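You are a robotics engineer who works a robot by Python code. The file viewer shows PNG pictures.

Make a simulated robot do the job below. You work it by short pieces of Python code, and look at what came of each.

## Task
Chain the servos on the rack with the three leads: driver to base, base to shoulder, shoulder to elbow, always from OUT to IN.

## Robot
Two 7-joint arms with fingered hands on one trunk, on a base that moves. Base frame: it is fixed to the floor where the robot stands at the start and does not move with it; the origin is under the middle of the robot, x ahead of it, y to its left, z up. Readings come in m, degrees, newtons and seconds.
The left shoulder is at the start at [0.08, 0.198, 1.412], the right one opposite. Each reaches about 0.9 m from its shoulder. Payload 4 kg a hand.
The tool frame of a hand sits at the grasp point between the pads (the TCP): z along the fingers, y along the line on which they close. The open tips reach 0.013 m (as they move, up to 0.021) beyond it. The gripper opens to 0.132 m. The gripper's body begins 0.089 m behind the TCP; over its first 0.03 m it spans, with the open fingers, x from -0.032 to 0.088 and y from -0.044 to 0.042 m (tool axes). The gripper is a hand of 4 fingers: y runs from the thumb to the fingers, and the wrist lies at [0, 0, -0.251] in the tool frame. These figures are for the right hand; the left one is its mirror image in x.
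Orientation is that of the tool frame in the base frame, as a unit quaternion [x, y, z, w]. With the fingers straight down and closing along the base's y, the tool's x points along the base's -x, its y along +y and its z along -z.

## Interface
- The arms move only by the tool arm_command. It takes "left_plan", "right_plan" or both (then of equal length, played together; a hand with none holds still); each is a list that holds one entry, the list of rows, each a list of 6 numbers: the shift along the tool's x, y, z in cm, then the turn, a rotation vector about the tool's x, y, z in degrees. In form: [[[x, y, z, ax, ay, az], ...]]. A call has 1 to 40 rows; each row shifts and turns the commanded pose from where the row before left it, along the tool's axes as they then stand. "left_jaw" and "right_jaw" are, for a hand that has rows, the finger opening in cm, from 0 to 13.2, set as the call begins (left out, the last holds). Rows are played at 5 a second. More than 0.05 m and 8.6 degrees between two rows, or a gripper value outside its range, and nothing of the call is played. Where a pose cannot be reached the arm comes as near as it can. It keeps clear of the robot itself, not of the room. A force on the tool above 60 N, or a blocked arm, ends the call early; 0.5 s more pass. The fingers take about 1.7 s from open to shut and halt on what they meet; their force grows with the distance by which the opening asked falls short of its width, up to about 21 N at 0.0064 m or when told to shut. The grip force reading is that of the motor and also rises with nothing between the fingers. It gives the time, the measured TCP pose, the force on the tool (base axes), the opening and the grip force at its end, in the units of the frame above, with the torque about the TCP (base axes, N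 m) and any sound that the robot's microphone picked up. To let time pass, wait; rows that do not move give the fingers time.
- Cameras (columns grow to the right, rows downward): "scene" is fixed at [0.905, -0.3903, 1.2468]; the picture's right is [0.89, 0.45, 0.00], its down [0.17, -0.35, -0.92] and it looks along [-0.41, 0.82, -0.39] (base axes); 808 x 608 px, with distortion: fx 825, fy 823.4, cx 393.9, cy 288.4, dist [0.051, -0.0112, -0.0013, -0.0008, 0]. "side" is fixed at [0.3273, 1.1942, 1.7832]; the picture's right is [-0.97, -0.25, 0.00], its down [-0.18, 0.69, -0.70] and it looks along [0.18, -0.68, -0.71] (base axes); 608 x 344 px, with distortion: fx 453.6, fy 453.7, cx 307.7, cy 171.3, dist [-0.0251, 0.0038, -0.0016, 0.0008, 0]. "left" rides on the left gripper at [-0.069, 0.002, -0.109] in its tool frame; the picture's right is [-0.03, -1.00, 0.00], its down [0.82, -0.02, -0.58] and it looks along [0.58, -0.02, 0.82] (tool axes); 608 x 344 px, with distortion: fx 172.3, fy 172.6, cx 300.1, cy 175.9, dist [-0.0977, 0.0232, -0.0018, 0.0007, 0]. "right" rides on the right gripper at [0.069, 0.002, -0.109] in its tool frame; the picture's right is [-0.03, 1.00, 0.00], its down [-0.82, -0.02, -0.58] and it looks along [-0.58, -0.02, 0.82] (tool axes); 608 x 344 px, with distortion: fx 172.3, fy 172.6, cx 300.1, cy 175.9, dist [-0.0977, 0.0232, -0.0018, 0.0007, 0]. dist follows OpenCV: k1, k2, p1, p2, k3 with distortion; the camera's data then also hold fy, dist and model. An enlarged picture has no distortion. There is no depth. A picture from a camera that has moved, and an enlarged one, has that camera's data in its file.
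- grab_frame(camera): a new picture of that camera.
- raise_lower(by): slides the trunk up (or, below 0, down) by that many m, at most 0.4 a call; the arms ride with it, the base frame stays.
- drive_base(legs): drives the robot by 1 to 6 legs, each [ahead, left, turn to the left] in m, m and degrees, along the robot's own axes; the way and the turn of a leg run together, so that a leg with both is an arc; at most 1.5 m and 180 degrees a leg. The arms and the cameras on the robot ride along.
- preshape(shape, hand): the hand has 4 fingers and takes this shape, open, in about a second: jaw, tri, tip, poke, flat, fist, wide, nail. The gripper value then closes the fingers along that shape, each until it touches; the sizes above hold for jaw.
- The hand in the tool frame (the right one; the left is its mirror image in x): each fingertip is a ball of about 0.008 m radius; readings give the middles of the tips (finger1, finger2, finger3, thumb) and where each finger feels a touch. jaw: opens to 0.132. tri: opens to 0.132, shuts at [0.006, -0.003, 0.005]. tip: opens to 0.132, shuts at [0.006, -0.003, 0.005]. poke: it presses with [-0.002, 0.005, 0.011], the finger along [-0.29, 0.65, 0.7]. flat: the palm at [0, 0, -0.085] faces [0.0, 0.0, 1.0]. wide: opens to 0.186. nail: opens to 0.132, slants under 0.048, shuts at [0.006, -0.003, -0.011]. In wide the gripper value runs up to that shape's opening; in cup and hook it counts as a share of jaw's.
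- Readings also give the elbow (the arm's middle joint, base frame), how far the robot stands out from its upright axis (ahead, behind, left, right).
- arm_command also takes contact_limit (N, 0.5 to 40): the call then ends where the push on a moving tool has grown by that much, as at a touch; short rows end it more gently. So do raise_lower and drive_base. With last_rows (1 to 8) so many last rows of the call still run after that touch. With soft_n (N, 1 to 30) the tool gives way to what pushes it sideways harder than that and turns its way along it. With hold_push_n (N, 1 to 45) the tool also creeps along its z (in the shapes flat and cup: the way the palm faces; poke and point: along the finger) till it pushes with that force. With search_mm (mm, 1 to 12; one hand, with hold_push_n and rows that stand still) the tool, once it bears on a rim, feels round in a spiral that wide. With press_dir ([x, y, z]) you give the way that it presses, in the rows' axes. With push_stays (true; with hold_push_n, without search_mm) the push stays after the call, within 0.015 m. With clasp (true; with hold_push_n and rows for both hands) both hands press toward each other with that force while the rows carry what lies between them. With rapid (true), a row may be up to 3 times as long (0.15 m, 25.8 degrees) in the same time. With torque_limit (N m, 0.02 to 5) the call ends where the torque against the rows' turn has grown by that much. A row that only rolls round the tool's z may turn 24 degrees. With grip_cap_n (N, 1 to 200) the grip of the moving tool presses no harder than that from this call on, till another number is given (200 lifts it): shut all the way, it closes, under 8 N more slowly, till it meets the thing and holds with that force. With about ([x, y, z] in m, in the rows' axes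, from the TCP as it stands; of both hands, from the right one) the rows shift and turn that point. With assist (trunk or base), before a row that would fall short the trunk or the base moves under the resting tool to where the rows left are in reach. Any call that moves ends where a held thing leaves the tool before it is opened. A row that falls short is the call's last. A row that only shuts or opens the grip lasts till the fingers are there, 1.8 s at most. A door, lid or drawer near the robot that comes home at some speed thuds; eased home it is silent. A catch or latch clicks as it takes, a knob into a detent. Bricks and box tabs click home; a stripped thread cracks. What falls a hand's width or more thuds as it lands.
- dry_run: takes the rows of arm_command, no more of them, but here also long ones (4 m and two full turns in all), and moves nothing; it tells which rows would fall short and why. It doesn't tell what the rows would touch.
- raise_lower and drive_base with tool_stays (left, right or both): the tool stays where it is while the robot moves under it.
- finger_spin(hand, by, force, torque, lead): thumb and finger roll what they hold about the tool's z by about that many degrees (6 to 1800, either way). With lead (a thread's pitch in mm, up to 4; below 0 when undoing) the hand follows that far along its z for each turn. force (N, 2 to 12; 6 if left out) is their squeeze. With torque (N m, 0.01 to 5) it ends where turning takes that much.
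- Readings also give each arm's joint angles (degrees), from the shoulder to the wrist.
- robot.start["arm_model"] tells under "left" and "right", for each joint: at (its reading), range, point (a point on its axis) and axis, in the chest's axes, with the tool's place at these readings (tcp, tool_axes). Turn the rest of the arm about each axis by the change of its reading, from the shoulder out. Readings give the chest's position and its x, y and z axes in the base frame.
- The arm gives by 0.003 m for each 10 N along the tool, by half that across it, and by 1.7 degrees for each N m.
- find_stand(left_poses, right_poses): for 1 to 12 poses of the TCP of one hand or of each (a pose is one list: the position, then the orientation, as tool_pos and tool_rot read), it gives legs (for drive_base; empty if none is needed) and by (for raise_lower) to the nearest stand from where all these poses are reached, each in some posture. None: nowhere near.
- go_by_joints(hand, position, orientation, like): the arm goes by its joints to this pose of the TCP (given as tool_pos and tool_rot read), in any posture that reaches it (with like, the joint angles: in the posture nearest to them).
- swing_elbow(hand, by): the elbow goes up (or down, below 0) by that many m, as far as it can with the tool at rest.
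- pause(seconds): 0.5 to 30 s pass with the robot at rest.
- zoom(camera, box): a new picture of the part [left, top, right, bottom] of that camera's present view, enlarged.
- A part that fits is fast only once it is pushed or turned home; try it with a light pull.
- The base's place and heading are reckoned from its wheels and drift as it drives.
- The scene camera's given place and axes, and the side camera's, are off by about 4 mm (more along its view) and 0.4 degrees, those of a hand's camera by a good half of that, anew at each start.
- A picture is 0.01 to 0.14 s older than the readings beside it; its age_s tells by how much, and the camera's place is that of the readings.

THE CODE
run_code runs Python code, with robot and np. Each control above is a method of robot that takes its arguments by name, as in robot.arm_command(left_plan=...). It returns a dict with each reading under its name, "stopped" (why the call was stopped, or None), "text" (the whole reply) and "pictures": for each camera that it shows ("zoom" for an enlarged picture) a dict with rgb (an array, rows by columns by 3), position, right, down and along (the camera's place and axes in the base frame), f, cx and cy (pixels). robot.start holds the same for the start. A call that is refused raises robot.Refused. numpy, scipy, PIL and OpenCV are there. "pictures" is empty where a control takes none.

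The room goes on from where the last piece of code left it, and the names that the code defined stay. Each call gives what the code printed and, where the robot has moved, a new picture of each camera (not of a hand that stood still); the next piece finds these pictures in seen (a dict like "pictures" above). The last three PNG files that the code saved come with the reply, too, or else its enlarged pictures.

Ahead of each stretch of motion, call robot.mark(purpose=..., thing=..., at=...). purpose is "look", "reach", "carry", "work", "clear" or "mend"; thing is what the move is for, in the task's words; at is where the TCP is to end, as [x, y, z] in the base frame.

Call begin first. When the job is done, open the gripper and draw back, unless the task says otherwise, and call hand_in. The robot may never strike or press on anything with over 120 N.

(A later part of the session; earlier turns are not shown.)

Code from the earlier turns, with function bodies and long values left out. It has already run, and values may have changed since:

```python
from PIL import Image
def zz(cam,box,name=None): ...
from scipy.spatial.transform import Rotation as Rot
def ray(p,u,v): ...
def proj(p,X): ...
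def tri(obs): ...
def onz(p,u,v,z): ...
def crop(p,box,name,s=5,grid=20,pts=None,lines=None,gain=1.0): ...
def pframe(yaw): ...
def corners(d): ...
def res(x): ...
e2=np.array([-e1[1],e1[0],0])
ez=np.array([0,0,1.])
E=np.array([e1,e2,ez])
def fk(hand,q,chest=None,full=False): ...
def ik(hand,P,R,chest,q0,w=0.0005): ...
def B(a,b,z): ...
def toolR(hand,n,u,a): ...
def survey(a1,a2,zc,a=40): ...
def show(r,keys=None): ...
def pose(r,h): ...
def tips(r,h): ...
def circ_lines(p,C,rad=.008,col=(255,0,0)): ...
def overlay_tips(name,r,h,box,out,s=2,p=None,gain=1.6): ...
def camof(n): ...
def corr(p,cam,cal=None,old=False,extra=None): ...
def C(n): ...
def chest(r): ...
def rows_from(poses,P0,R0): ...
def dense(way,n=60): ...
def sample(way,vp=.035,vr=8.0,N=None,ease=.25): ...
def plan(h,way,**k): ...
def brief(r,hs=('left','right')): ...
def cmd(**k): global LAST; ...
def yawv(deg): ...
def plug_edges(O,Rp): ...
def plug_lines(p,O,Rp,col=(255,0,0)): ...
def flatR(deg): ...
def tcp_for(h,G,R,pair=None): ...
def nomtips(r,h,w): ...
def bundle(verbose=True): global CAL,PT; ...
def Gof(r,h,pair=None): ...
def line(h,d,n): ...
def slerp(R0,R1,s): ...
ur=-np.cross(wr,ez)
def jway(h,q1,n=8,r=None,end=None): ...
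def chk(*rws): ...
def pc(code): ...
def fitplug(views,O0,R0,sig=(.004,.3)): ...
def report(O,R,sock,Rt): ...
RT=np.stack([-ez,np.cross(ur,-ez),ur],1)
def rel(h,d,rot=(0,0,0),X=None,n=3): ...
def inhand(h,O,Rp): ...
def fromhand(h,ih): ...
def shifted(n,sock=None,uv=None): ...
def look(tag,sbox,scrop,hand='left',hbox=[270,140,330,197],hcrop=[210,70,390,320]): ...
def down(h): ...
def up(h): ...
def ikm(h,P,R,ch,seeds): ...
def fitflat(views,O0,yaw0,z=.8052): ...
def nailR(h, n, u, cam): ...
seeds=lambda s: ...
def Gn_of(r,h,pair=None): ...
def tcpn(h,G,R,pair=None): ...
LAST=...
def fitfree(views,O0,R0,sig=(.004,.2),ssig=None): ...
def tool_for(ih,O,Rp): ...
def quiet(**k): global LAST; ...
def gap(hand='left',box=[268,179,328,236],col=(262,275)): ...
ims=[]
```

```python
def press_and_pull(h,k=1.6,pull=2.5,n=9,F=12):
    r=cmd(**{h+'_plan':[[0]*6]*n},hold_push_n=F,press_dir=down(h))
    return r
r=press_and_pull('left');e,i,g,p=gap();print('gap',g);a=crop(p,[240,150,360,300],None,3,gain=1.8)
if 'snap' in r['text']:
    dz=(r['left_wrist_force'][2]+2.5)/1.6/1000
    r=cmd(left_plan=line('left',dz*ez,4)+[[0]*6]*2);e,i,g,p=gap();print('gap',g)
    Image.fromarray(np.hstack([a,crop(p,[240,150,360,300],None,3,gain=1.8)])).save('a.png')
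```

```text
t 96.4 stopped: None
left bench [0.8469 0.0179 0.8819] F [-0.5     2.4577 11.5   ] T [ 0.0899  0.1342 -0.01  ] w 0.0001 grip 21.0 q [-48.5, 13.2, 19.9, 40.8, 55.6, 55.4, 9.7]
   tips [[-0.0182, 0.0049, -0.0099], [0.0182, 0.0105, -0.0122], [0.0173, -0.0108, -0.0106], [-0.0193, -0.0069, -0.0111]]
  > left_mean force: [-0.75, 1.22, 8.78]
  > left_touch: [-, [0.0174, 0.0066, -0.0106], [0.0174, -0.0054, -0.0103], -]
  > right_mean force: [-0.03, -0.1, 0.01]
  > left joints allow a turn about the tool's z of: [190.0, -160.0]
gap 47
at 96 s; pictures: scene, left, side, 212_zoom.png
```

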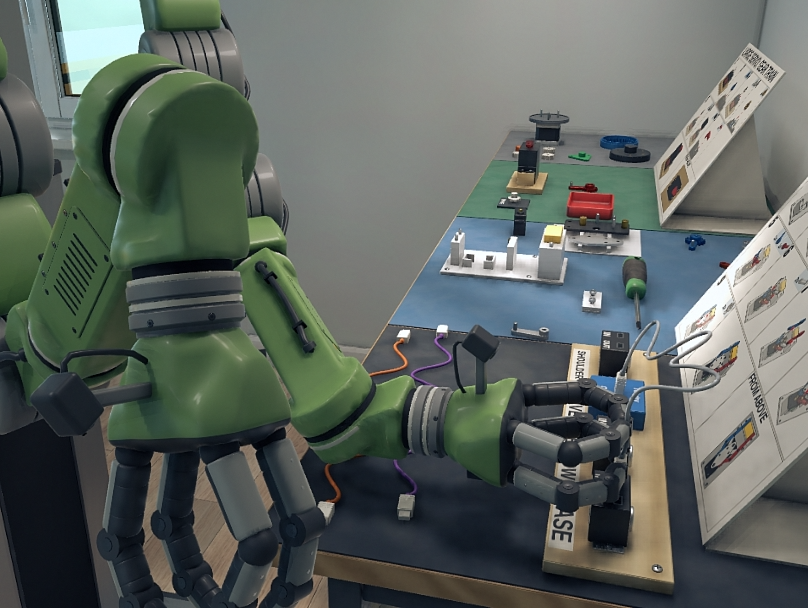

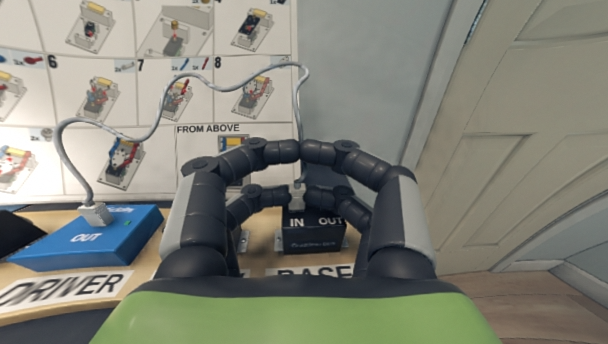

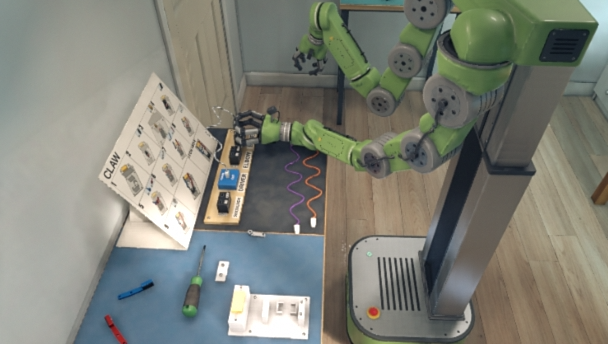

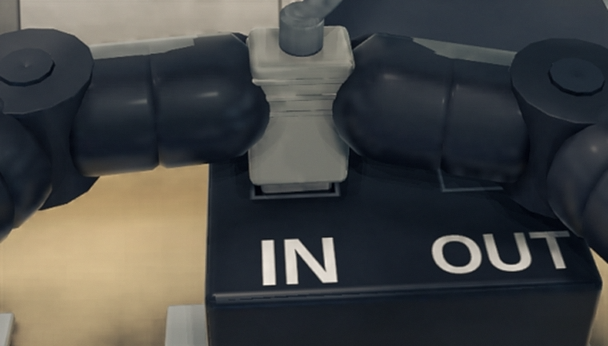

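```python
r=press_and_pull('left',n=6,F=15);e,i,g,p=gap();print('gap',g);a=crop(p,[240,150,360,300],None,3,gain=1.8)
if 'snap' in r['text']:
    dz=(r['left_wrist_force'][2]+2.2)/1.6/1000
    robot.mark(purpose='work',thing='grey lead, light pull on the plug in the base IN',at=(pose(LAST,'left')[0]+.002*ez).tolist())
    r=cmd(left_plan=line('left',dz*ez,4)+[[0]*6]*2);e,i,g,p=gap();print('gap',g)
    Image.fromarray(np.hstack([a,crop(p,[240,150,360,300],None,3,gain=1.8)])).save('a.png')
```

```text
t 97.8 stopped: None
left bench [0.8471 0.0175 0.879 ] F [-0.8704  2.6386 14.3   ] T [ 0.073   0.1992 -0.05  ] w 0.0001 grip 20.5 q [-48.5, 14.1, 18.8, 40.0, 54.6, 55.8, 10.9]
   tips [[-0.0182, 0.0049, -0.0099], [0.0182, 0.0105, -0.0122], [0.0173, -0.0108, -0.0106], [-0.0193, -0.0069, -0.0111]]
  > left_mean force: [-1.37, 2.14, 12.0]
  > left_touch: [-, [0.0179, 0.0067, -0.0108], [0.018, -0.0061, -0.011], -]
  > right_mean force: [-0.05, 0.17, -0.08]
  > left joints allow a turn about the tool's z of: [190.0, -160.0]
  > heard: snap
gap 35
t 99.1 stopped: None
left bench [0.8468 0.017  0.8793] F [ 1.2385 -1.3878 -0.9   ] T [-0.0495 -0.0406  0.02  ] w 0.0001 grip 21.0 q [-48.6, 12.4, 20.3, 41.3, 55.9, 55.5, 9.3]
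   tips [[-0.0182, 0.0049, -0.0099], [0.0182, 0.0105, -0.0122], [0.018, -0.0123, -0.0105], [-0.0193, -0.0069, -0.0111]]
  > left_mean force: [2.47, -0.64, -0.61]
  > left_touch: [-, [0.0182, 0.0058, -0.0113], [0.0181, -0.0066, -0.0103], -]
  > right_mean force: [0.07, 0.11, -0.31]
  > left joints allow a turn about the tool's z of: [190.0, -160.0]
gap 33
at 99 s; pictures: scene, left, side, a.png
```

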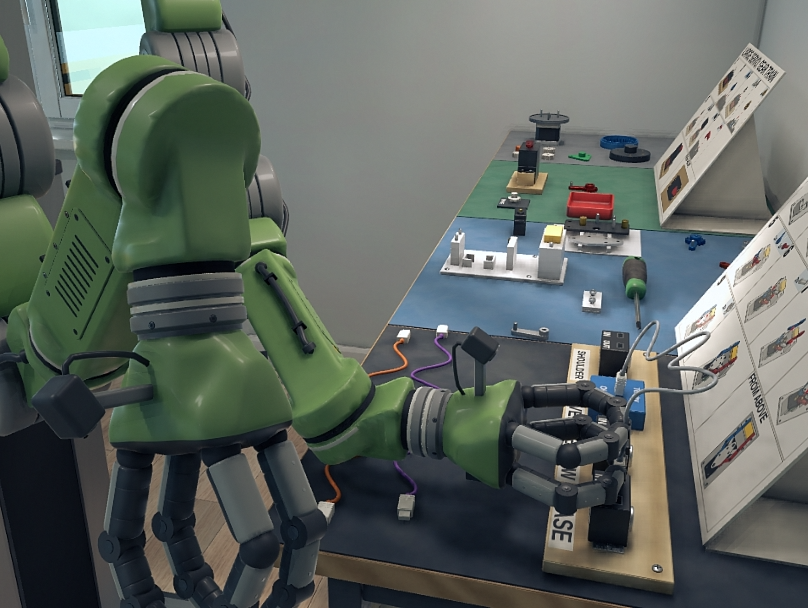

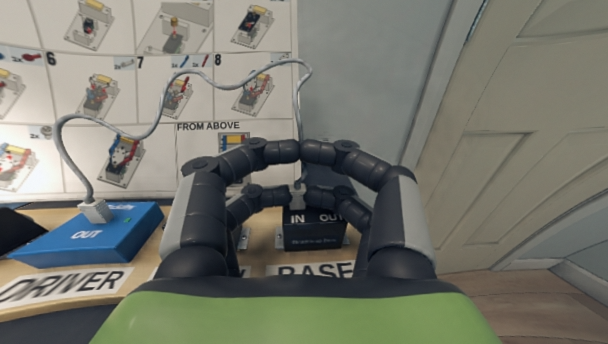

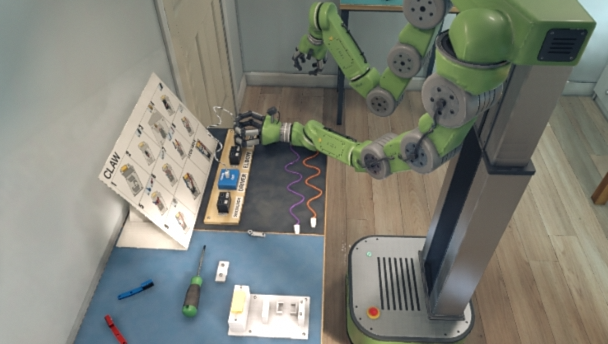

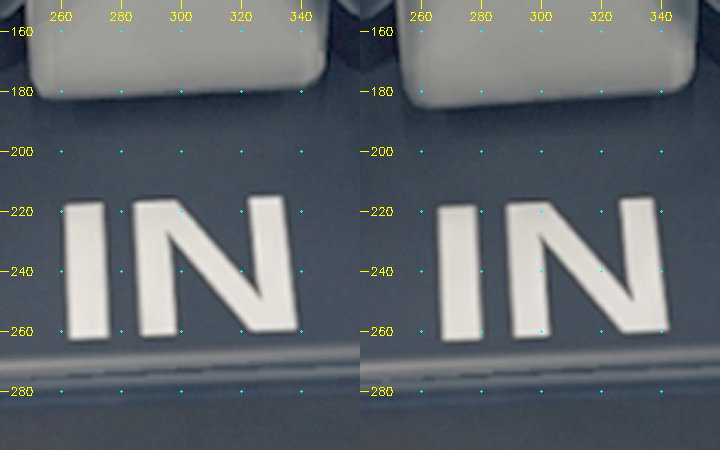

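```python
r=cmd(left_plan=line('left',B(.0008,-.0004,.0013),1)+[[0]*6]*2);e,i,g,p=gap();print('gap',g)
Rd=Rot.from_rotvec(e2*np.radians(15)).as_matrix()@nailR('left',-ez,ur,-1);print(E@Rd[:,2])
Gd=PT['drv']+.0145*ez+.002*ur;Pd=tcpn('left',Gd,Rd)
P0,R0=pose(LAST,'left')
wayL=[(P0+B(-.035,0,.004),R0),(B(.795,.10,.895),slerp(R0,Rd,.5)),(Pd-.04*Rd[:,2],Rd),(Pd-.018*Rd[:,2],Rd)]
rowsL=plan('left',wayL,vp=.025);chk(rowsL)
d=robot.dry_run(left_plan=[rowsL]);print(d['text'])
if 'every row is in reach' in d['text'] and g<40:
    robot.mark(purpose='clear',thing='grey lead, plug in the base IN',at=wayL[0][0].tolist())
    r=cmd(left_plan=line('left',B(0,0,-.001),1),left_jaw=2.4)
    robot.mark(purpose='mend',thing='grey lead, plug standing proud in the driver OUT',at=Pd.tolist())
    r=cmd(left_plan=rowsL);S33=LAST
    zz('left',[250,150,350,230],'l33_a');zz('scene',[555,420,690,521],'s33_a')
```

```text
t 99.9 stopped: None
left bench [0.8459 0.0169 0.8797] F [ 0.3913 -0.0832 -7.1   ] T [-0.011  -0.0999  0.01  ] w 0.0001 grip 20.9 q [-48.6, 12.2, 20.5, 41.4, 56.0, 55.5, 9.1]
   tips [[-0.0182, 0.0049, -0.0099], [0.0182, 0.0105, -0.0122], [0.018, -0.0123, -0.0105], [-0.0193, -0.0069, -0.0111]]
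  > left_mean force: [1.58, -0.74, -6.04]
  > left_touch: [-, [0.0173, 0.0056, -0.0114], [0.0186, -0.007, -0.0094], -]
  > right_mean force: [0.16, -0.46, 0.61]
  > left joints allow a turn about the tool's z of: [190.0, -160.0]
gap 34
[ 0.9659 -0.0044 -0.2588]
12 rows; max 2.38 2.71
every row is in reach
left fingertips at the last pose, as now bent (base frame): [[0.774, 0.364, 0.892], [0.762, 0.368, 0.858], [0.767, 0.345, 0.857], [0.777, 0.352, 0.893]]
t 101.2 stopped: None
left bench [0.8472 0.0176 0.8791] F [ 0.2934 -0.0624 -0.2   ] T [ 0.0098 -0.0021  0.02  ] w 0.0249 grip 0.0 q [-48.5, 12.6, 20.2, 41.2, 55.8, 55.4, 9.4]
   tips [[-0.018, 0.0198, -0.0101], [0.0179, 0.0202, -0.0108], [0.0185, -0.019, -0.0109], [-0.0189, -0.0195, -0.0114]]
  > left joints allow a turn about the tool's z of: [190.0, -160.0]
t 104.7 stopped: None
left bench [0.8385 0.19   0.8685] F [-0.258  -0.2519 -0.3   ] T [0.0181 0.037  0.01  ] w 0.025 grip 0.1 q [-30.9, -24.3, 50.8, 60.6, 104.5, 37.3, -28.8]
   tips [[-0.018, 0.0198, -0.0101], [0.0179, 0.0202, -0.0108], [0.0185, -0.019, -0.0109], [-0.0189, -0.0195, -0.0114]]
  > left joints allow a turn about the tool's z of: [180.0, -210.0]
at 105 s; pictures: scene, left, side, 220_zoom.png, 224_zoom.png, 225_zoom.png
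```

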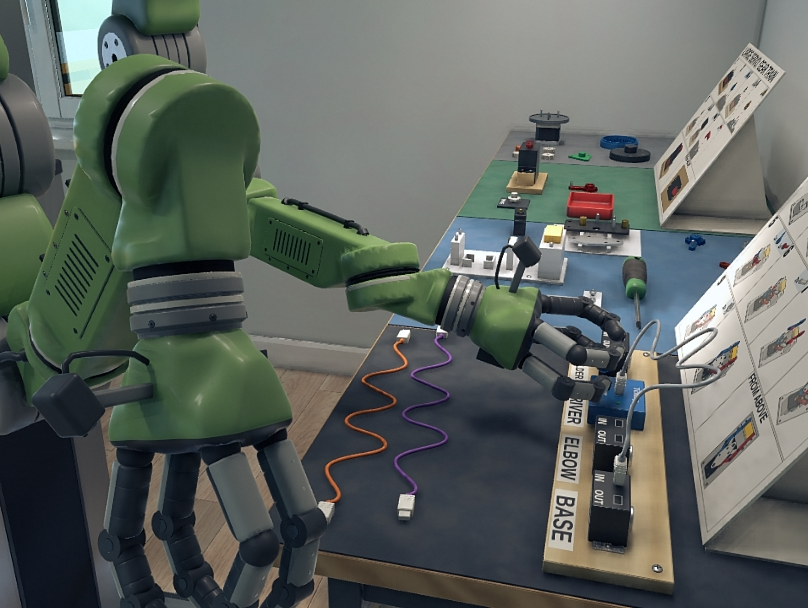

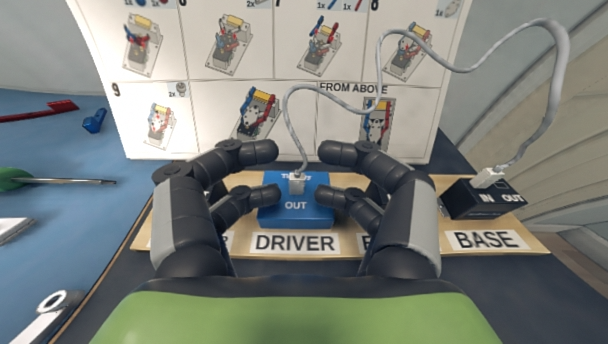

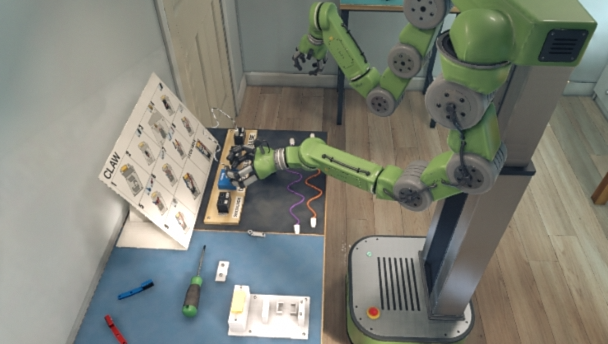

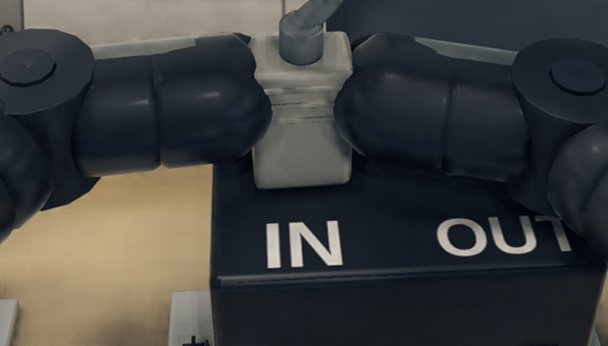

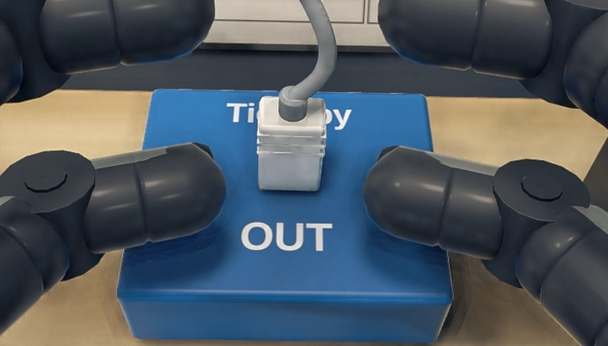

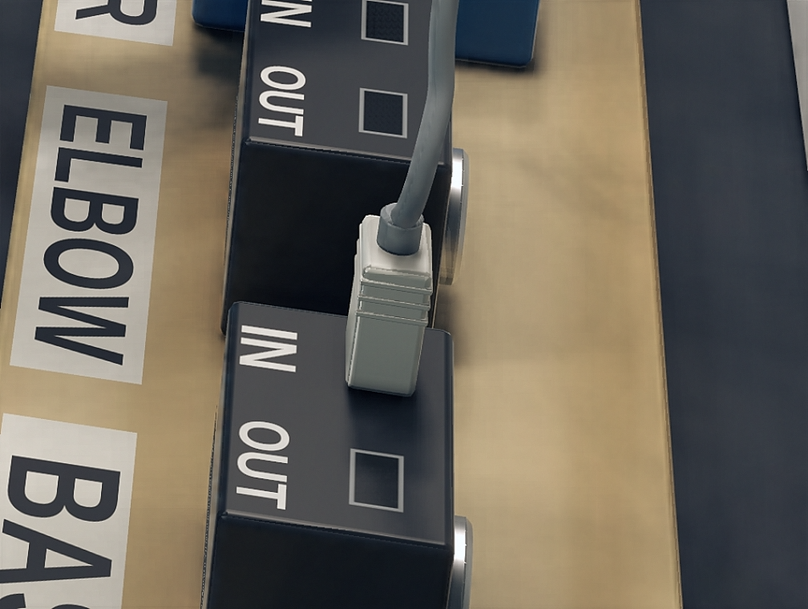

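```python
d=Gd-Gn_of(LAST,'left');print(E@d*1000)
d=.018*Rd[:,2]+B(0,.0006,0)
r=cmd(left_plan=line('left',d*.75,2)+line('left',d*.25,1))
r=cmd(left_plan=[[0]*6],left_jaw=0)
p=zz('left',[268,165,328,222],'l34_a');a=crop(p,[220,60,380,330],None,3,gain=1.5)
print(E@(Gn_of(LAST,'left')-PT['drv'])*1000);Image.fromarray(a).save('a.png')
```

```text
[14.9824 -0.2644 -3.8125]
t 105.7 stopped: None
left bench [0.856  0.191  0.8675] F [-1.0821 -0.2812  0.3   ] T [0.0119 0.0077 0.02  ] w 0.025 grip 0.1 q [-29.4, -20.6, 49.6, 57.7, 105.1, 35.4, -28.6]
   tips [[-0.018, 0.0198, -0.0101], [0.0179, 0.0202, -0.0108], [0.0185, -0.019, -0.0109], [-0.0189, -0.0195, -0.0114]]
  > left joints allow a turn about the tool's z of: [180.0, -210.0]
t 107.4 stopped: None
left bench [0.8565 0.191  0.8675] F [ 0.6639 -0.2434  0.2   ] T [-0.0572 -0.0287  0.01  ] w 0.0022 grip 21.0 q [-29.4, -20.5, 49.5, 57.6, 105.1, 35.4, -28.5]
   tips [[-0.0175, 0.0044, -0.0109], [0.0176, 0.0118, -0.0127], [0.0187, -0.0124, -0.0109], [-0.0194, -0.0093, -0.0111]]
  > left_mean force: [-0.02, -0.01, 0.14]
  > left_touch: [-, [0.0196, 0.0069, -0.0122], [0.0184, -0.0063, -0.0101], -]
  > right_mean force: [-0.13, 0.06, 0.17]
  > left joints allow a turn about the tool's z of: [180.0, -210.0]
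[ 1.0145  1.2529 17.3125]
at 108 s; pictures: scene, left, side, a.png
```

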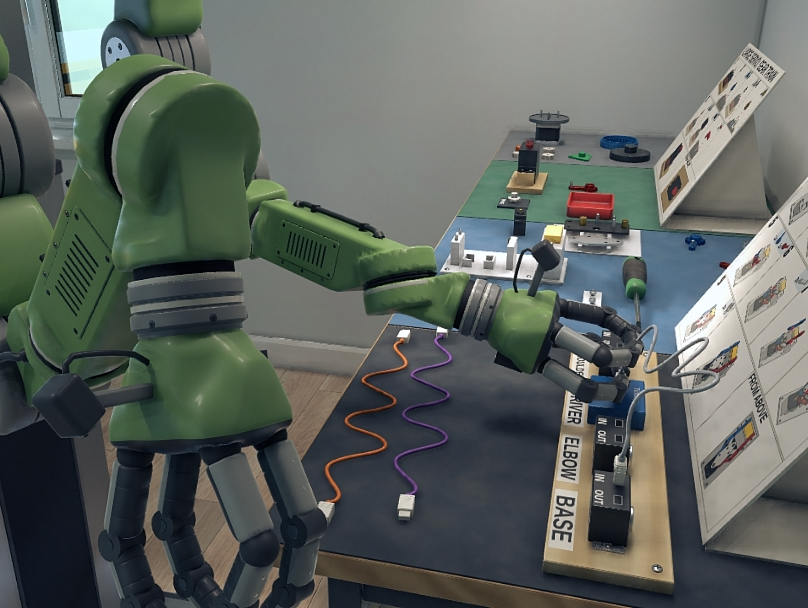

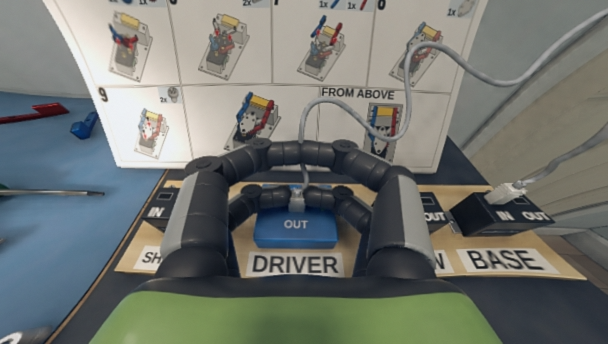

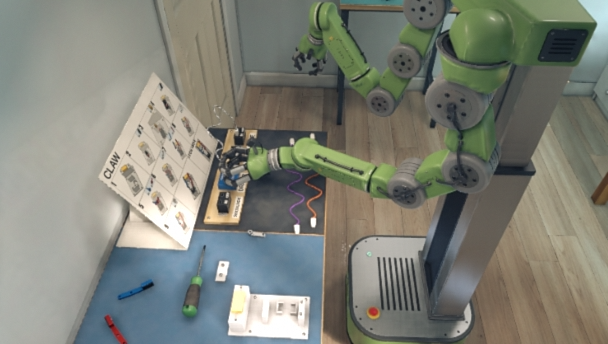

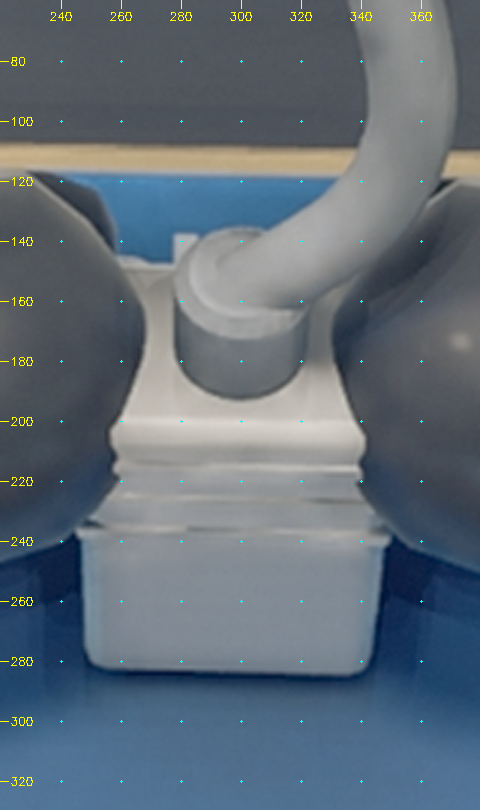

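```python
robot.mark(purpose='work',thing='grey lead, press the plug fully home in the driver OUT',at=(pose(LAST,'left')[0]-.002*ez).tolist())
r=cmd(left_plan=[[0]*6]*8,hold_push_n=14,press_dir=down('left'))
dz=(r['left_wrist_force'][2]-3)/2.0/1000
r=cmd(left_plan=line('left',dz*ez,3)+[[0]*6]*2)
zz('left',[268,175,328,232],'l35_a');zz('scene',[555,325,690,426],'s35_a');zz('side',[195,140,297,197],'d35_a');
```

```text
t 109.5 stopped: None
left bench [0.8581 0.1889 0.8647] F [-1.247   2.3097 14.    ] T [0.0541 0.2543 0.    ] w 0.0013 grip 21.3 q [-29.3, -19.4, 48.3, 57.1, 104.2, 34.7, -27.2]
   tips [[-0.018, 0.002, -0.0124], [0.0176, 0.0118, -0.0127], [0.018, -0.0108, -0.012], [-0.019, -0.0055, -0.0119]]
  > left_mean force: [-0.28, 2.03, 11.46]
  > left_touch: [-, [0.0187, 0.0071, -0.0121], [0.0179, -0.0052, -0.0124], -]
  > right_mean force: [-0.16, 0.01, -0.07]
  > left joints allow a turn about the tool's z of: [180.0, -210.0]
t 110.6 stopped: None
left bench [0.858  0.1892 0.8651] F [-0.6639  0.2434  7.9   ] T [0.0179 0.1802 0.01  ] w 0.0013 grip 21.2 q [-29.3, -19.8, 48.8, 57.2, 104.5, 34.9, -27.7]
   tips [[-0.018, 0.002, -0.0124], [0.0176, 0.0118, -0.0127], [0.018, -0.0108, -0.012], [-0.019, -0.0055, -0.0119]]
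  > left_mean force: [-0.82, 0.83, 7.7]
  > left_touch: [-, [0.0184, 0.0074, -0.0119], [0.0179, -0.0061, -0.0122], -]
  > right_mean force: [-0.32, -0.13, -0.06]
  > left joints allow a turn about the tool's z of: [180.0, -210.0]
at 111 s; pictures: scene, side, 233_zoom.png, 234_zoom.png, 235_zoom.png
```

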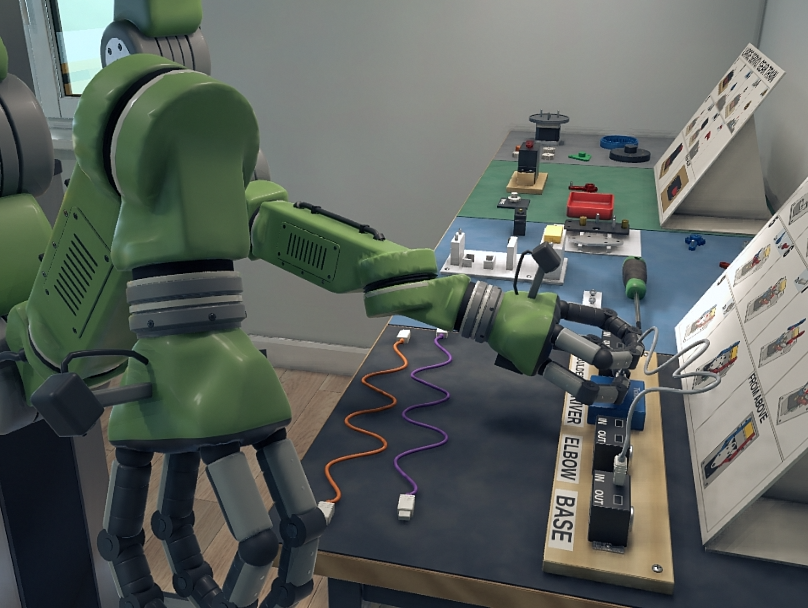

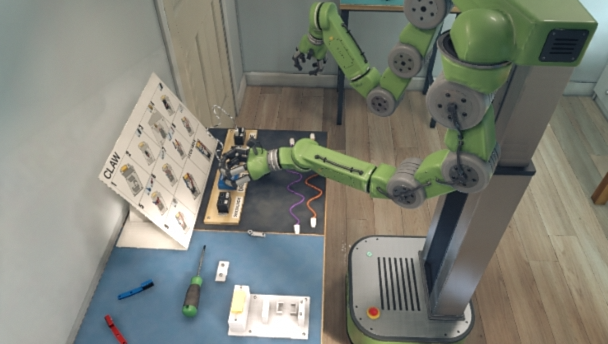

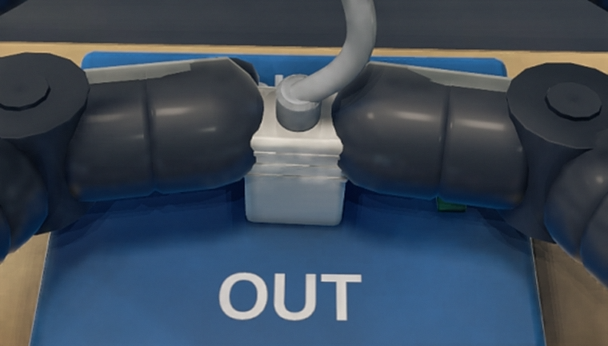

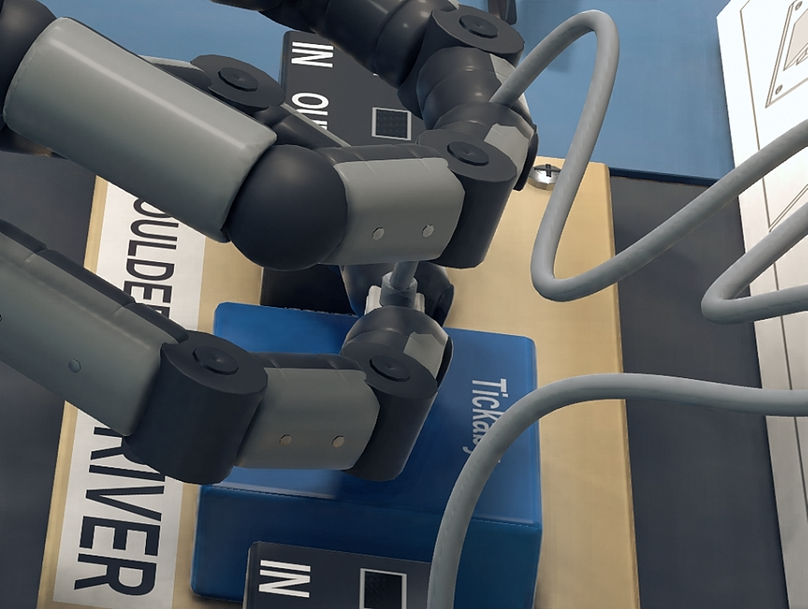

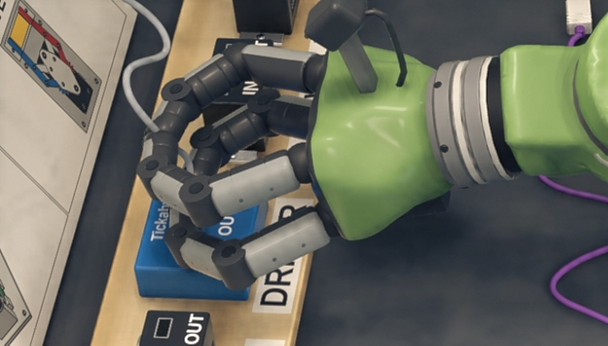

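```python
O,Rp,Sh=fitflat([(C('s29_n'),[('t++',417,372),('t+-',416,395),('t-+',348,366),('t--',349,390),('f++',434,328),('f+-',433,378),('f-+',343,321),('r++',448,243),('r-+',361,237)])],(.667,-.012),-83)
Op,Rpp=O,Rp;yawp=np.degrees(np.arctan2(*(E@Rp[:,0])[[1,0]]))
Rg=Rot.from_rotvec(Rp[:,1]*np.radians(-1.5)).as_matrix()@nailR('left',Rp[:,0],ez,-1);print('giver z',Rp.T@Rg[:,2])
Gt=O+Rp[:,0]*-.0045;Gt[2]=.809;Pg=tcpn('left',Gt,Rg,-.018)
# hand-over: plug nose down, top face toward the robot
def recvR(h,Rp,b):
    n,w,u=Rp.T;b=np.radians(b);z=np.cos(b)*n+np.sin(b)*w;c=np.cos(b)*w-np.sin(b)*n   # c: camera and idle pair side
    x=c if h=='right' else -c;return np.stack([x,np.cross(z,x),z],1)
Oh=B(.755,-.03,.915)
ih=(Rg.T@(O-Pg),Rg.T@Rp);Ph,Rh=tool_for(ih,Oh,RT)
Rr=recvR('right',RT,20);Gr=Oh-.0155*RT[:,0];Pr=tcp_for('right',Gr,Rr)
Pr2=Pr+(PT['ba_out']-Oh)
print(E@Ph,E@Rh[:,2],E@Pr,E@Rr[:,2],E@Rr[:,0])
P0,R0=pose(LAST,'left');Q0,S0=pose(LAST,'right')
Lw=[(P0-.04*R0[:,2],R0),(B(.72,.08,.90),slerp(R0,Rg,.6)),(Pg+.03*ez,Rg),(Pg,Rg),(Pg+.05*ez,Rg),(B(.71,-.02,.91),slerp(Rg,Rh,.5)),(Ph,Rh),(Ph,Rh),(Ph,Rh),(Ph,Rh),(Ph-.05*Rh[:,2],Rh),(Ph-.05*Rh[:,2],Rh),(Ph-.05*Rh[:,2],Rh)]
Rw_=[(Q0,S0)]*7+[(B(.73,-.12,1.0),slerp(S0,Rr,.6)),(Pr-.04*Rr[:,2],Rr),(Pr,Rr),(Pr,Rr),(Pr2+.03*ez,Rr),(Pr2,Rr)]
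print(robot.dry_run(left_plan=[rows_from(Lw,P0,R0)],right_plan=[rows_from(Rw_,Q0,S0)])['text'])
for dz in(0,.06,.1):
    ch=(chest(LAST)[0]+dz*ez,chest(LAST)[1])
    print(dz,'L pick',ikm('left',Pg,Rg,ch,[[-40,10,30,60,130,130,-10]]),'L present',ikm('left',Ph,Rh,ch,[[-50,10,20,40,60,60,0]]),'R take',ikm('right',Pr,Rr,ch,[[0,10,30,80,100,140,-60]]),'R ins',ikm('right',Pr2,Rr,ch,[[0,10,30,80,100,140,-60]]))
```

```text
rms 0.48 O [ 0.6686 -0.0106  0.8051] yaw -83.0 shifts mm [[-0.0, 0.0, -0.2]]
giver z [ 0.0262 -0.     -0.9997]
[ 0.7621 -0.03    0.9012] [ 0.9996 -0.0044 -0.0262] [ 0.7549 -0.0452  0.9414] [-0.0015 -0.342  -0.9397] [-0.0042 -0.9397  0.342 ]
left hand would fall short: row 6, 7, 8 (row 6: the arm would meet the other arm; short by 0.032 m and 27.0 degrees; the last pose is in reach with the trunk moved by 0.05 m; with assist the robot looks for a place from which the rows are in reach)
right hand would fall short: row 8 (row 8: the arm would meet the other arm; short by 0.194 m and 12.0 degrees; another posture of the arm reaches the last pose; with assist the robot looks for a place from which the rows are in reach)
left fingertips at the last pose, as now bent (base frame): [[0.69, 0.119, 0.917], [0.687, 0.128, 0.882], [0.692, 0.106, 0.881], [0.691, 0.111, 0.918]]
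right fingertips at the last pose, as now bent (base frame): [[0.81, 0.13, 0.876], [0.803, 0.163, 0.864], [0.842, 0.171, 0.864], [0.849, 0.138, 0.876]]
0 L pick [(np.float64(0.0), [-46, 27, 21, 51, 140, 121, 11])] L present [(np.float64(0.0), [-62, 11, 20, 52, 68, 72, -12])] R take [(np.float64(0.0), [-9, 1, 66, 50, 83, 164, -75])] R ins [(np.float64(0.0), [-10, 32, 21, 53, 105, 140, -50])]
0.06 L pick [(np.float64(0.0), [-46, 30, 15, 43, 148, 105, 19])] L present [(np.float64(0.0), [-62, 19, 12, 38, 60, 74, 2])] R take [(np.float64(0.0), [-9, 10, 35, 72, 83, 164, -75])] R ins [(np.float64(0.0), [-10, 32, 17, 48, 116, 125, -36])]
0.1 L pick [(np.float64(0.0), [-46, 35, 9, 35, 153, 94, 24])] L present [(np.float64(0.0), [-62, 36, -4, 22, 52, 78, 17])] R take [(np.float64(0.0), [-9, 10, 29, 72, 98, 149, -60])] R ins [(np.float64(0.0), [-10, 34, 13, 43, 122, 114, -28])]
at 111 s; pictures: scene, side
```

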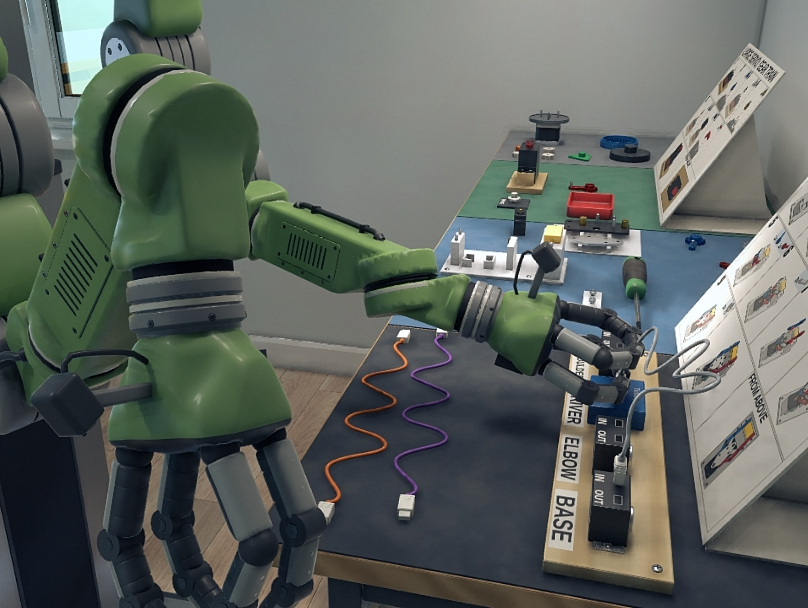

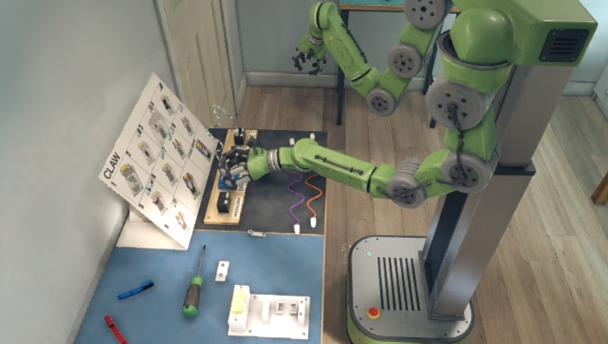

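```python
def trial(Oh,dz,yaw=0,b=20):
    Rq=Rot.from_rotvec(ez*np.radians(yaw)).as_matrix()@RT
    Ph,Rh=tool_for(ih,Oh,Rq);Rr=recvR('right',Rq,b);Pr=tcp_for('right',Oh-.0155*Rq[:,0],Rr)
    Rr2=recvR('right',RT,b);Pr2=tcp_for('right',PT['ba_out']+.0155*ez,Rr2);D=-dz*ez
    Lw=[(P0-.04*R0[:,2],R0),(B(.72,.08,.90)+D,slerp(R0,Rg,.6)),(Pg+.03*ez+D,Rg),(Pg+D,Rg),(Pg+.05*ez+D,Rg),((Pg+Ph)/2+.05*ez+D,slerp(Rg,Rh,.5)),(Ph+D,Rh),(Ph+D,Rh),(Ph+D,Rh),(Ph+D,Rh)]+[(Ph-.05*Rh[:,2]+D,Rh)]*3
    Rw_=[(Q0,S0)]*5+[((Q0+Pr+D)/2+B(.04,-.05,.02),slerp(S0,Rr,.3)),(Pr+B(.02,-.1,.06)+D,slerp(S0,Rr,.6)),(Pr-.04*Rr[:,2]+D,Rr),(Pr+D,Rr),(Pr+D,Rr),(Pr+D,Rr),(Pr2+.03*ez+D,Rr2),(Pr2+D,Rr2)]
    t=robot.dry_run(left_plan=[rows_from(Lw,P0,R0)],right_plan=[rows_from(Rw_,Q0,S0)])['text']
    print(E@Oh,dz,yaw,'|',' / '.join(l[:170] for l in t.split('\n') if 'fingertips' not in l))
for Oh_,dz,yw in[(B(.765,.0,.915),0,0),(B(.765,.04,.915),0,0),(B(.765,.0,.915),.06,0),(B(.765,.04,.915),.06,0),(B(.765,.0,.915),.06,-15),(B(.765,.04,.915),.09,0)]: trial(Oh_,dz,yw)
```

```text
[0.765 0.    0.915] 0 0 | left hand would fall short: row 6 (row 6: the arm would meet the other arm; short by 0.051 m and 43.0 degrees; another posture of the arm reaches the last pose; with assi / right hand would fall short: row 6 (row 6: the arm would meet the other arm; short by 0.077 m and 3.0 degrees; another posture of the arm reaches the last pose; with assi
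[0.765 0.04  0.915] 0 0 | left hand would fall short: row 6 (row 6: the arm would meet the other arm; short by 0.054 m and 42.0 degrees; another posture of the arm reaches the last pose; with assi / right hand would fall short: row 6 (row 6: the arm would meet the other arm; short by 0.083 m and 3.0 degrees; another posture of the arm reaches the last pose; with assi
[0.765 0.    0.915] 0.06 0 | every row is in reach
[0.765 0.04  0.915] 0.06 0 | every row is in reach
[0.765 0.    0.915] 0.06 -15 | left hand would fall short: row 6 (row 6: the arm would meet the other arm; short by 0.043 m and 39.0 degrees; another posture of the arm reaches the last pose; with assi
[0.765 0.04  0.915] 0.09 0 | right hand would fall short: row 6 (row 6: the arm would meet the other arm; short by 0.028 m and 1.0 degrees; another posture of the arm reaches the last pose; with assi
at 111 s; pictures: scene, side
```

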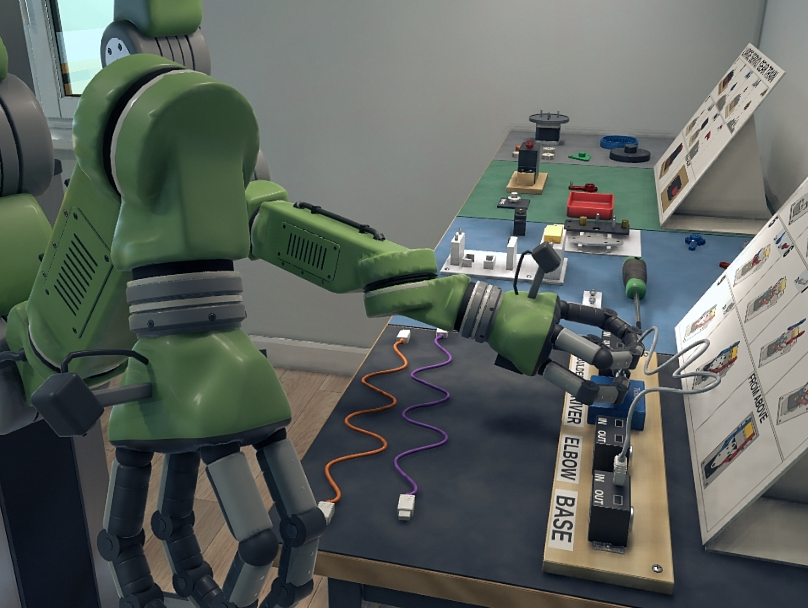

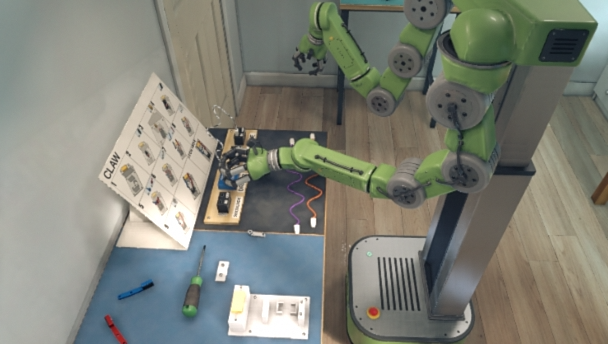

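```python
P0,R0=pose(LAST,'left')
robot.mark(purpose='clear',thing='grey lead, plug in the driver OUT',at=(P0-.04*R0[:,2]).tolist())
r=cmd(left_plan=line('left',.004*ez,2))
r=cmd(left_plan=[[0]*6],left_jaw=2.3)
r=cmd(left_plan=line('left',-.04*R0[:,2],3))
robot.mark(purpose='reach',thing='purple lead, plug for the base OUT',at=Pg.tolist())
LAST=robot.raise_lower(by=.06)
P0,R0=pose(LAST,'left')
wayL=[(B(.74,.10,.92),slerp(R0,Rg,.5)),(Pg+.055*ez+B(.005,.01,0),slerp(R0,Rg,.95)),(Pg+.018*ez,Rg)]
rowsL=plan('left',wayL,vp=.025,vr=8);chk(rowsL)
d=robot.dry_run(left_plan=[rowsL]);print(d['text'])
if 'every row is in reach' in d['text']:
    r=cmd(left_plan=rowsL);S36=LAST
    zz('left',[250,110,350,200],'l36_a');zz('scene',[340,440,475,541],'s36_n');zz('scene',[555,325,690,426],'s36_a')
```

```text
t 111.4 stopped: None
left bench [0.856  0.1889 0.8655] F [0.2434 0.6639 2.1   ] T [-0.0077  0.0119 -0.01  ] w 0.0012 grip 20.6 q [-29.4, -20.4, 49.3, 57.5, 104.9, 35.3, -28.2]
   tips [[-0.018, 0.002, -0.0124], [0.0176, 0.0118, -0.0127], [0.018, -0.0108, -0.012], [-0.019, -0.0055, -0.0119]]
  > left_touch: [-, [0.0176, 0.0069, -0.0109], [0.0182, -0.0066, -0.0112], -]
  > left joints allow a turn about the tool's z of: [180.0, -210.0]
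t 112.7 stopped: None
left bench [0.8554 0.188  0.8657] F [0.2018 0.4683 0.4   ] T [ 0.0077 -0.0119 -0.01  ] w 0.0236 grip 0.2 q [-29.5, -20.5, 49.3, 57.6, 104.7, 35.3, -28.1]
   tips [[-0.0181, 0.0183, -0.0111], [0.0185, 0.0193, -0.0104], [0.0181, -0.02, -0.0112], [-0.0182, -0.0202, -0.0115]]
  > left_mean force: [-0.24, 0.28, 0.86]
  > right_mean force: [-0.08, 0.14, 0.13]
  > left joints allow a turn about the tool's z of: [180.0, -210.0]
t 113.8 stopped: None
left bench [0.8182 0.1901 0.8757] F [ 0.   0.  -1.2] T [ 0.0035 -0.0314  0.01  ] w 0.0235 grip 0.1 q [-32.8, -29.2, 53.1, 64.1, 104.2, 39.7, -29.8]
   tips [[-0.0181, 0.0183, -0.0111], [0.0185, 0.0193, -0.0104], [0.0181, -0.02, -0.0112], [-0.0181, -0.0196, -0.0103]]
  > left joints allow a turn about the tool's z of: [170.0, -210.0]
18 rows; max 2.31 7.64
every row is in reach
left fingertips at the last pose, as now bent (base frame): [[0.636, 0.127, 0.828], [0.648, 0.093, 0.829], [0.685, 0.106, 0.829], [0.672, 0.14, 0.828]]
t 119.2 stopped: None
left bench [ 0.6717 -0.023   0.8163] F [-0.1895  0.5514 -0.1   ] T [-0.0139 -0.0175 -0.01  ] w 0.0235 grip 0.1 q [-46.3, 24.6, 27.7, 37.5, 146.6, 107.4, 18.6]
   tips [[-0.0181, 0.0183, -0.0111], [0.0185, 0.0193, -0.0104], [0.0181, -0.02, -0.0112], [-0.0181, -0.0196, -0.0103]]
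  > left joints allow a turn about the tool's z of: [190.0, -150.0]
at 119 s; pictures: scene, right, left, side, 252_zoom.png, 253_zoom.png, 254_zoom.png
```

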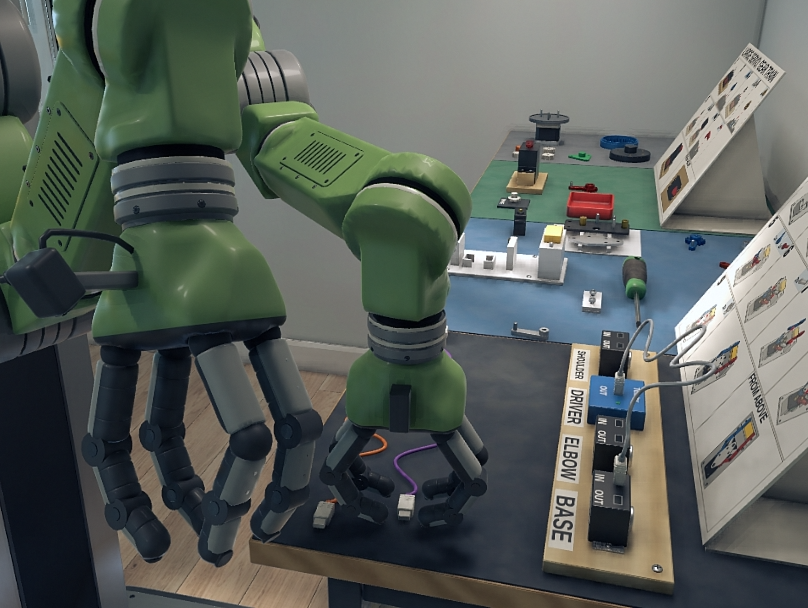

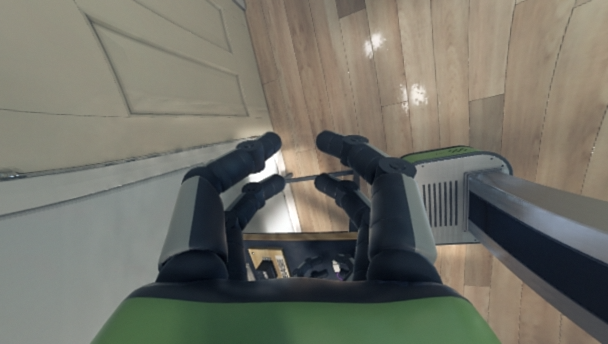

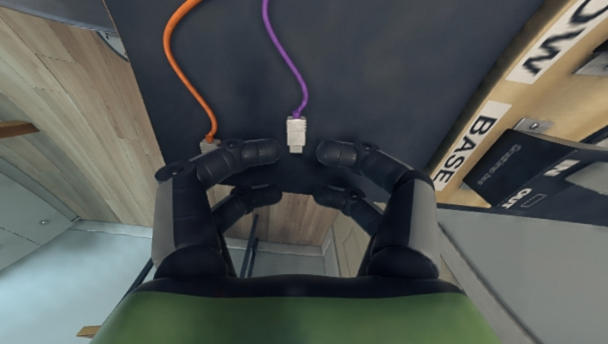

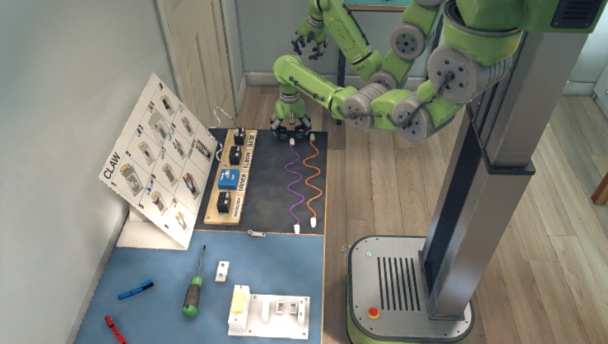

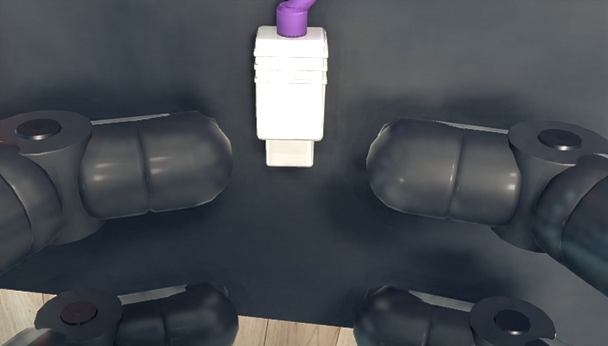

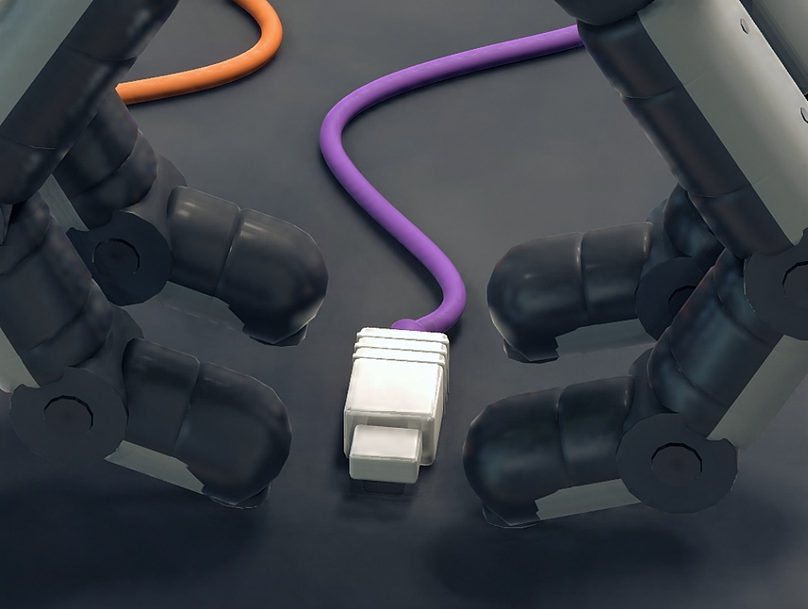

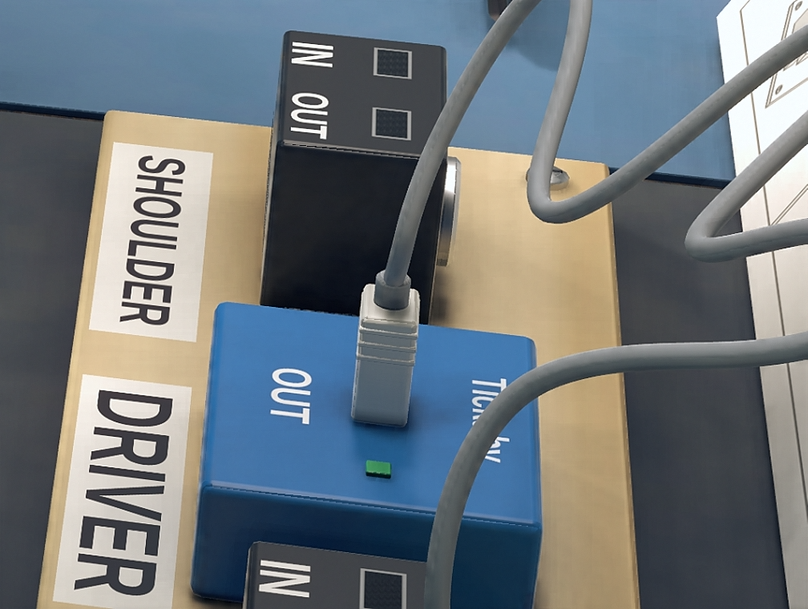

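```python
p=C('l36_a')
X=onz(p,290,139.5,.8093);gg=Rpp.T@(Gn_of(LAST,'left',-.018)-X);print(gg*1000, Rpp.T@(Gn_of(LAST,'left',-.018)-Op)*1000)
dxy=Rpp@np.array([-.0045-gg[0],-gg[1],0]);print(E@dxy)
r=cmd(left_plan=line('left',dxy-.012*ez,2)+line('left',B(0,0,-.003),1)+[[0]*6]*4,hold_push_n=3)
print(E@Gn_of(LAST,'left',-.018))
zz('left',[250,115,350,195],'l37_a');zz('scene',[340,455,475,556],'s37_n');
```

```text
[-7.303   1.3634 18.0572] [-5.6637  1.6532 22.2678]
[-0.001  -0.0029  0.    ]
t 120.7 stopped: None
left bench [ 0.6714 -0.0275  0.797 ] F [ 1.0344 -0.4243  3.5   ] T [ 0.051  -0.0006  0.01  ] w 0.0234 grip 0.1 q [-46.7, 27.3, 23.3, 35.7, 148.9, 102.4, 21.2]
   tips [[-0.0181, 0.0183, -0.0111], [0.0185, 0.0193, -0.0104], [0.0181, -0.02, -0.0112], [-0.0181, -0.0196, -0.0103]]
  > left_mean force: [0.51, -0.11, 1.74]
  > left_touch: [[-0.0211, 0.016, -0.0043], -, -, [-0.0191, -0.0192, -0.004]]
  > right_mean force: [-0.28, 0.21, -0.23]
  > left joints allow a turn about the tool's z of: [200.0, -150.0]
[ 0.6692 -0.0093  0.808 ]
at 121 s; pictures: scene, left, side, 257_zoom.png, 258_zoom.png
```

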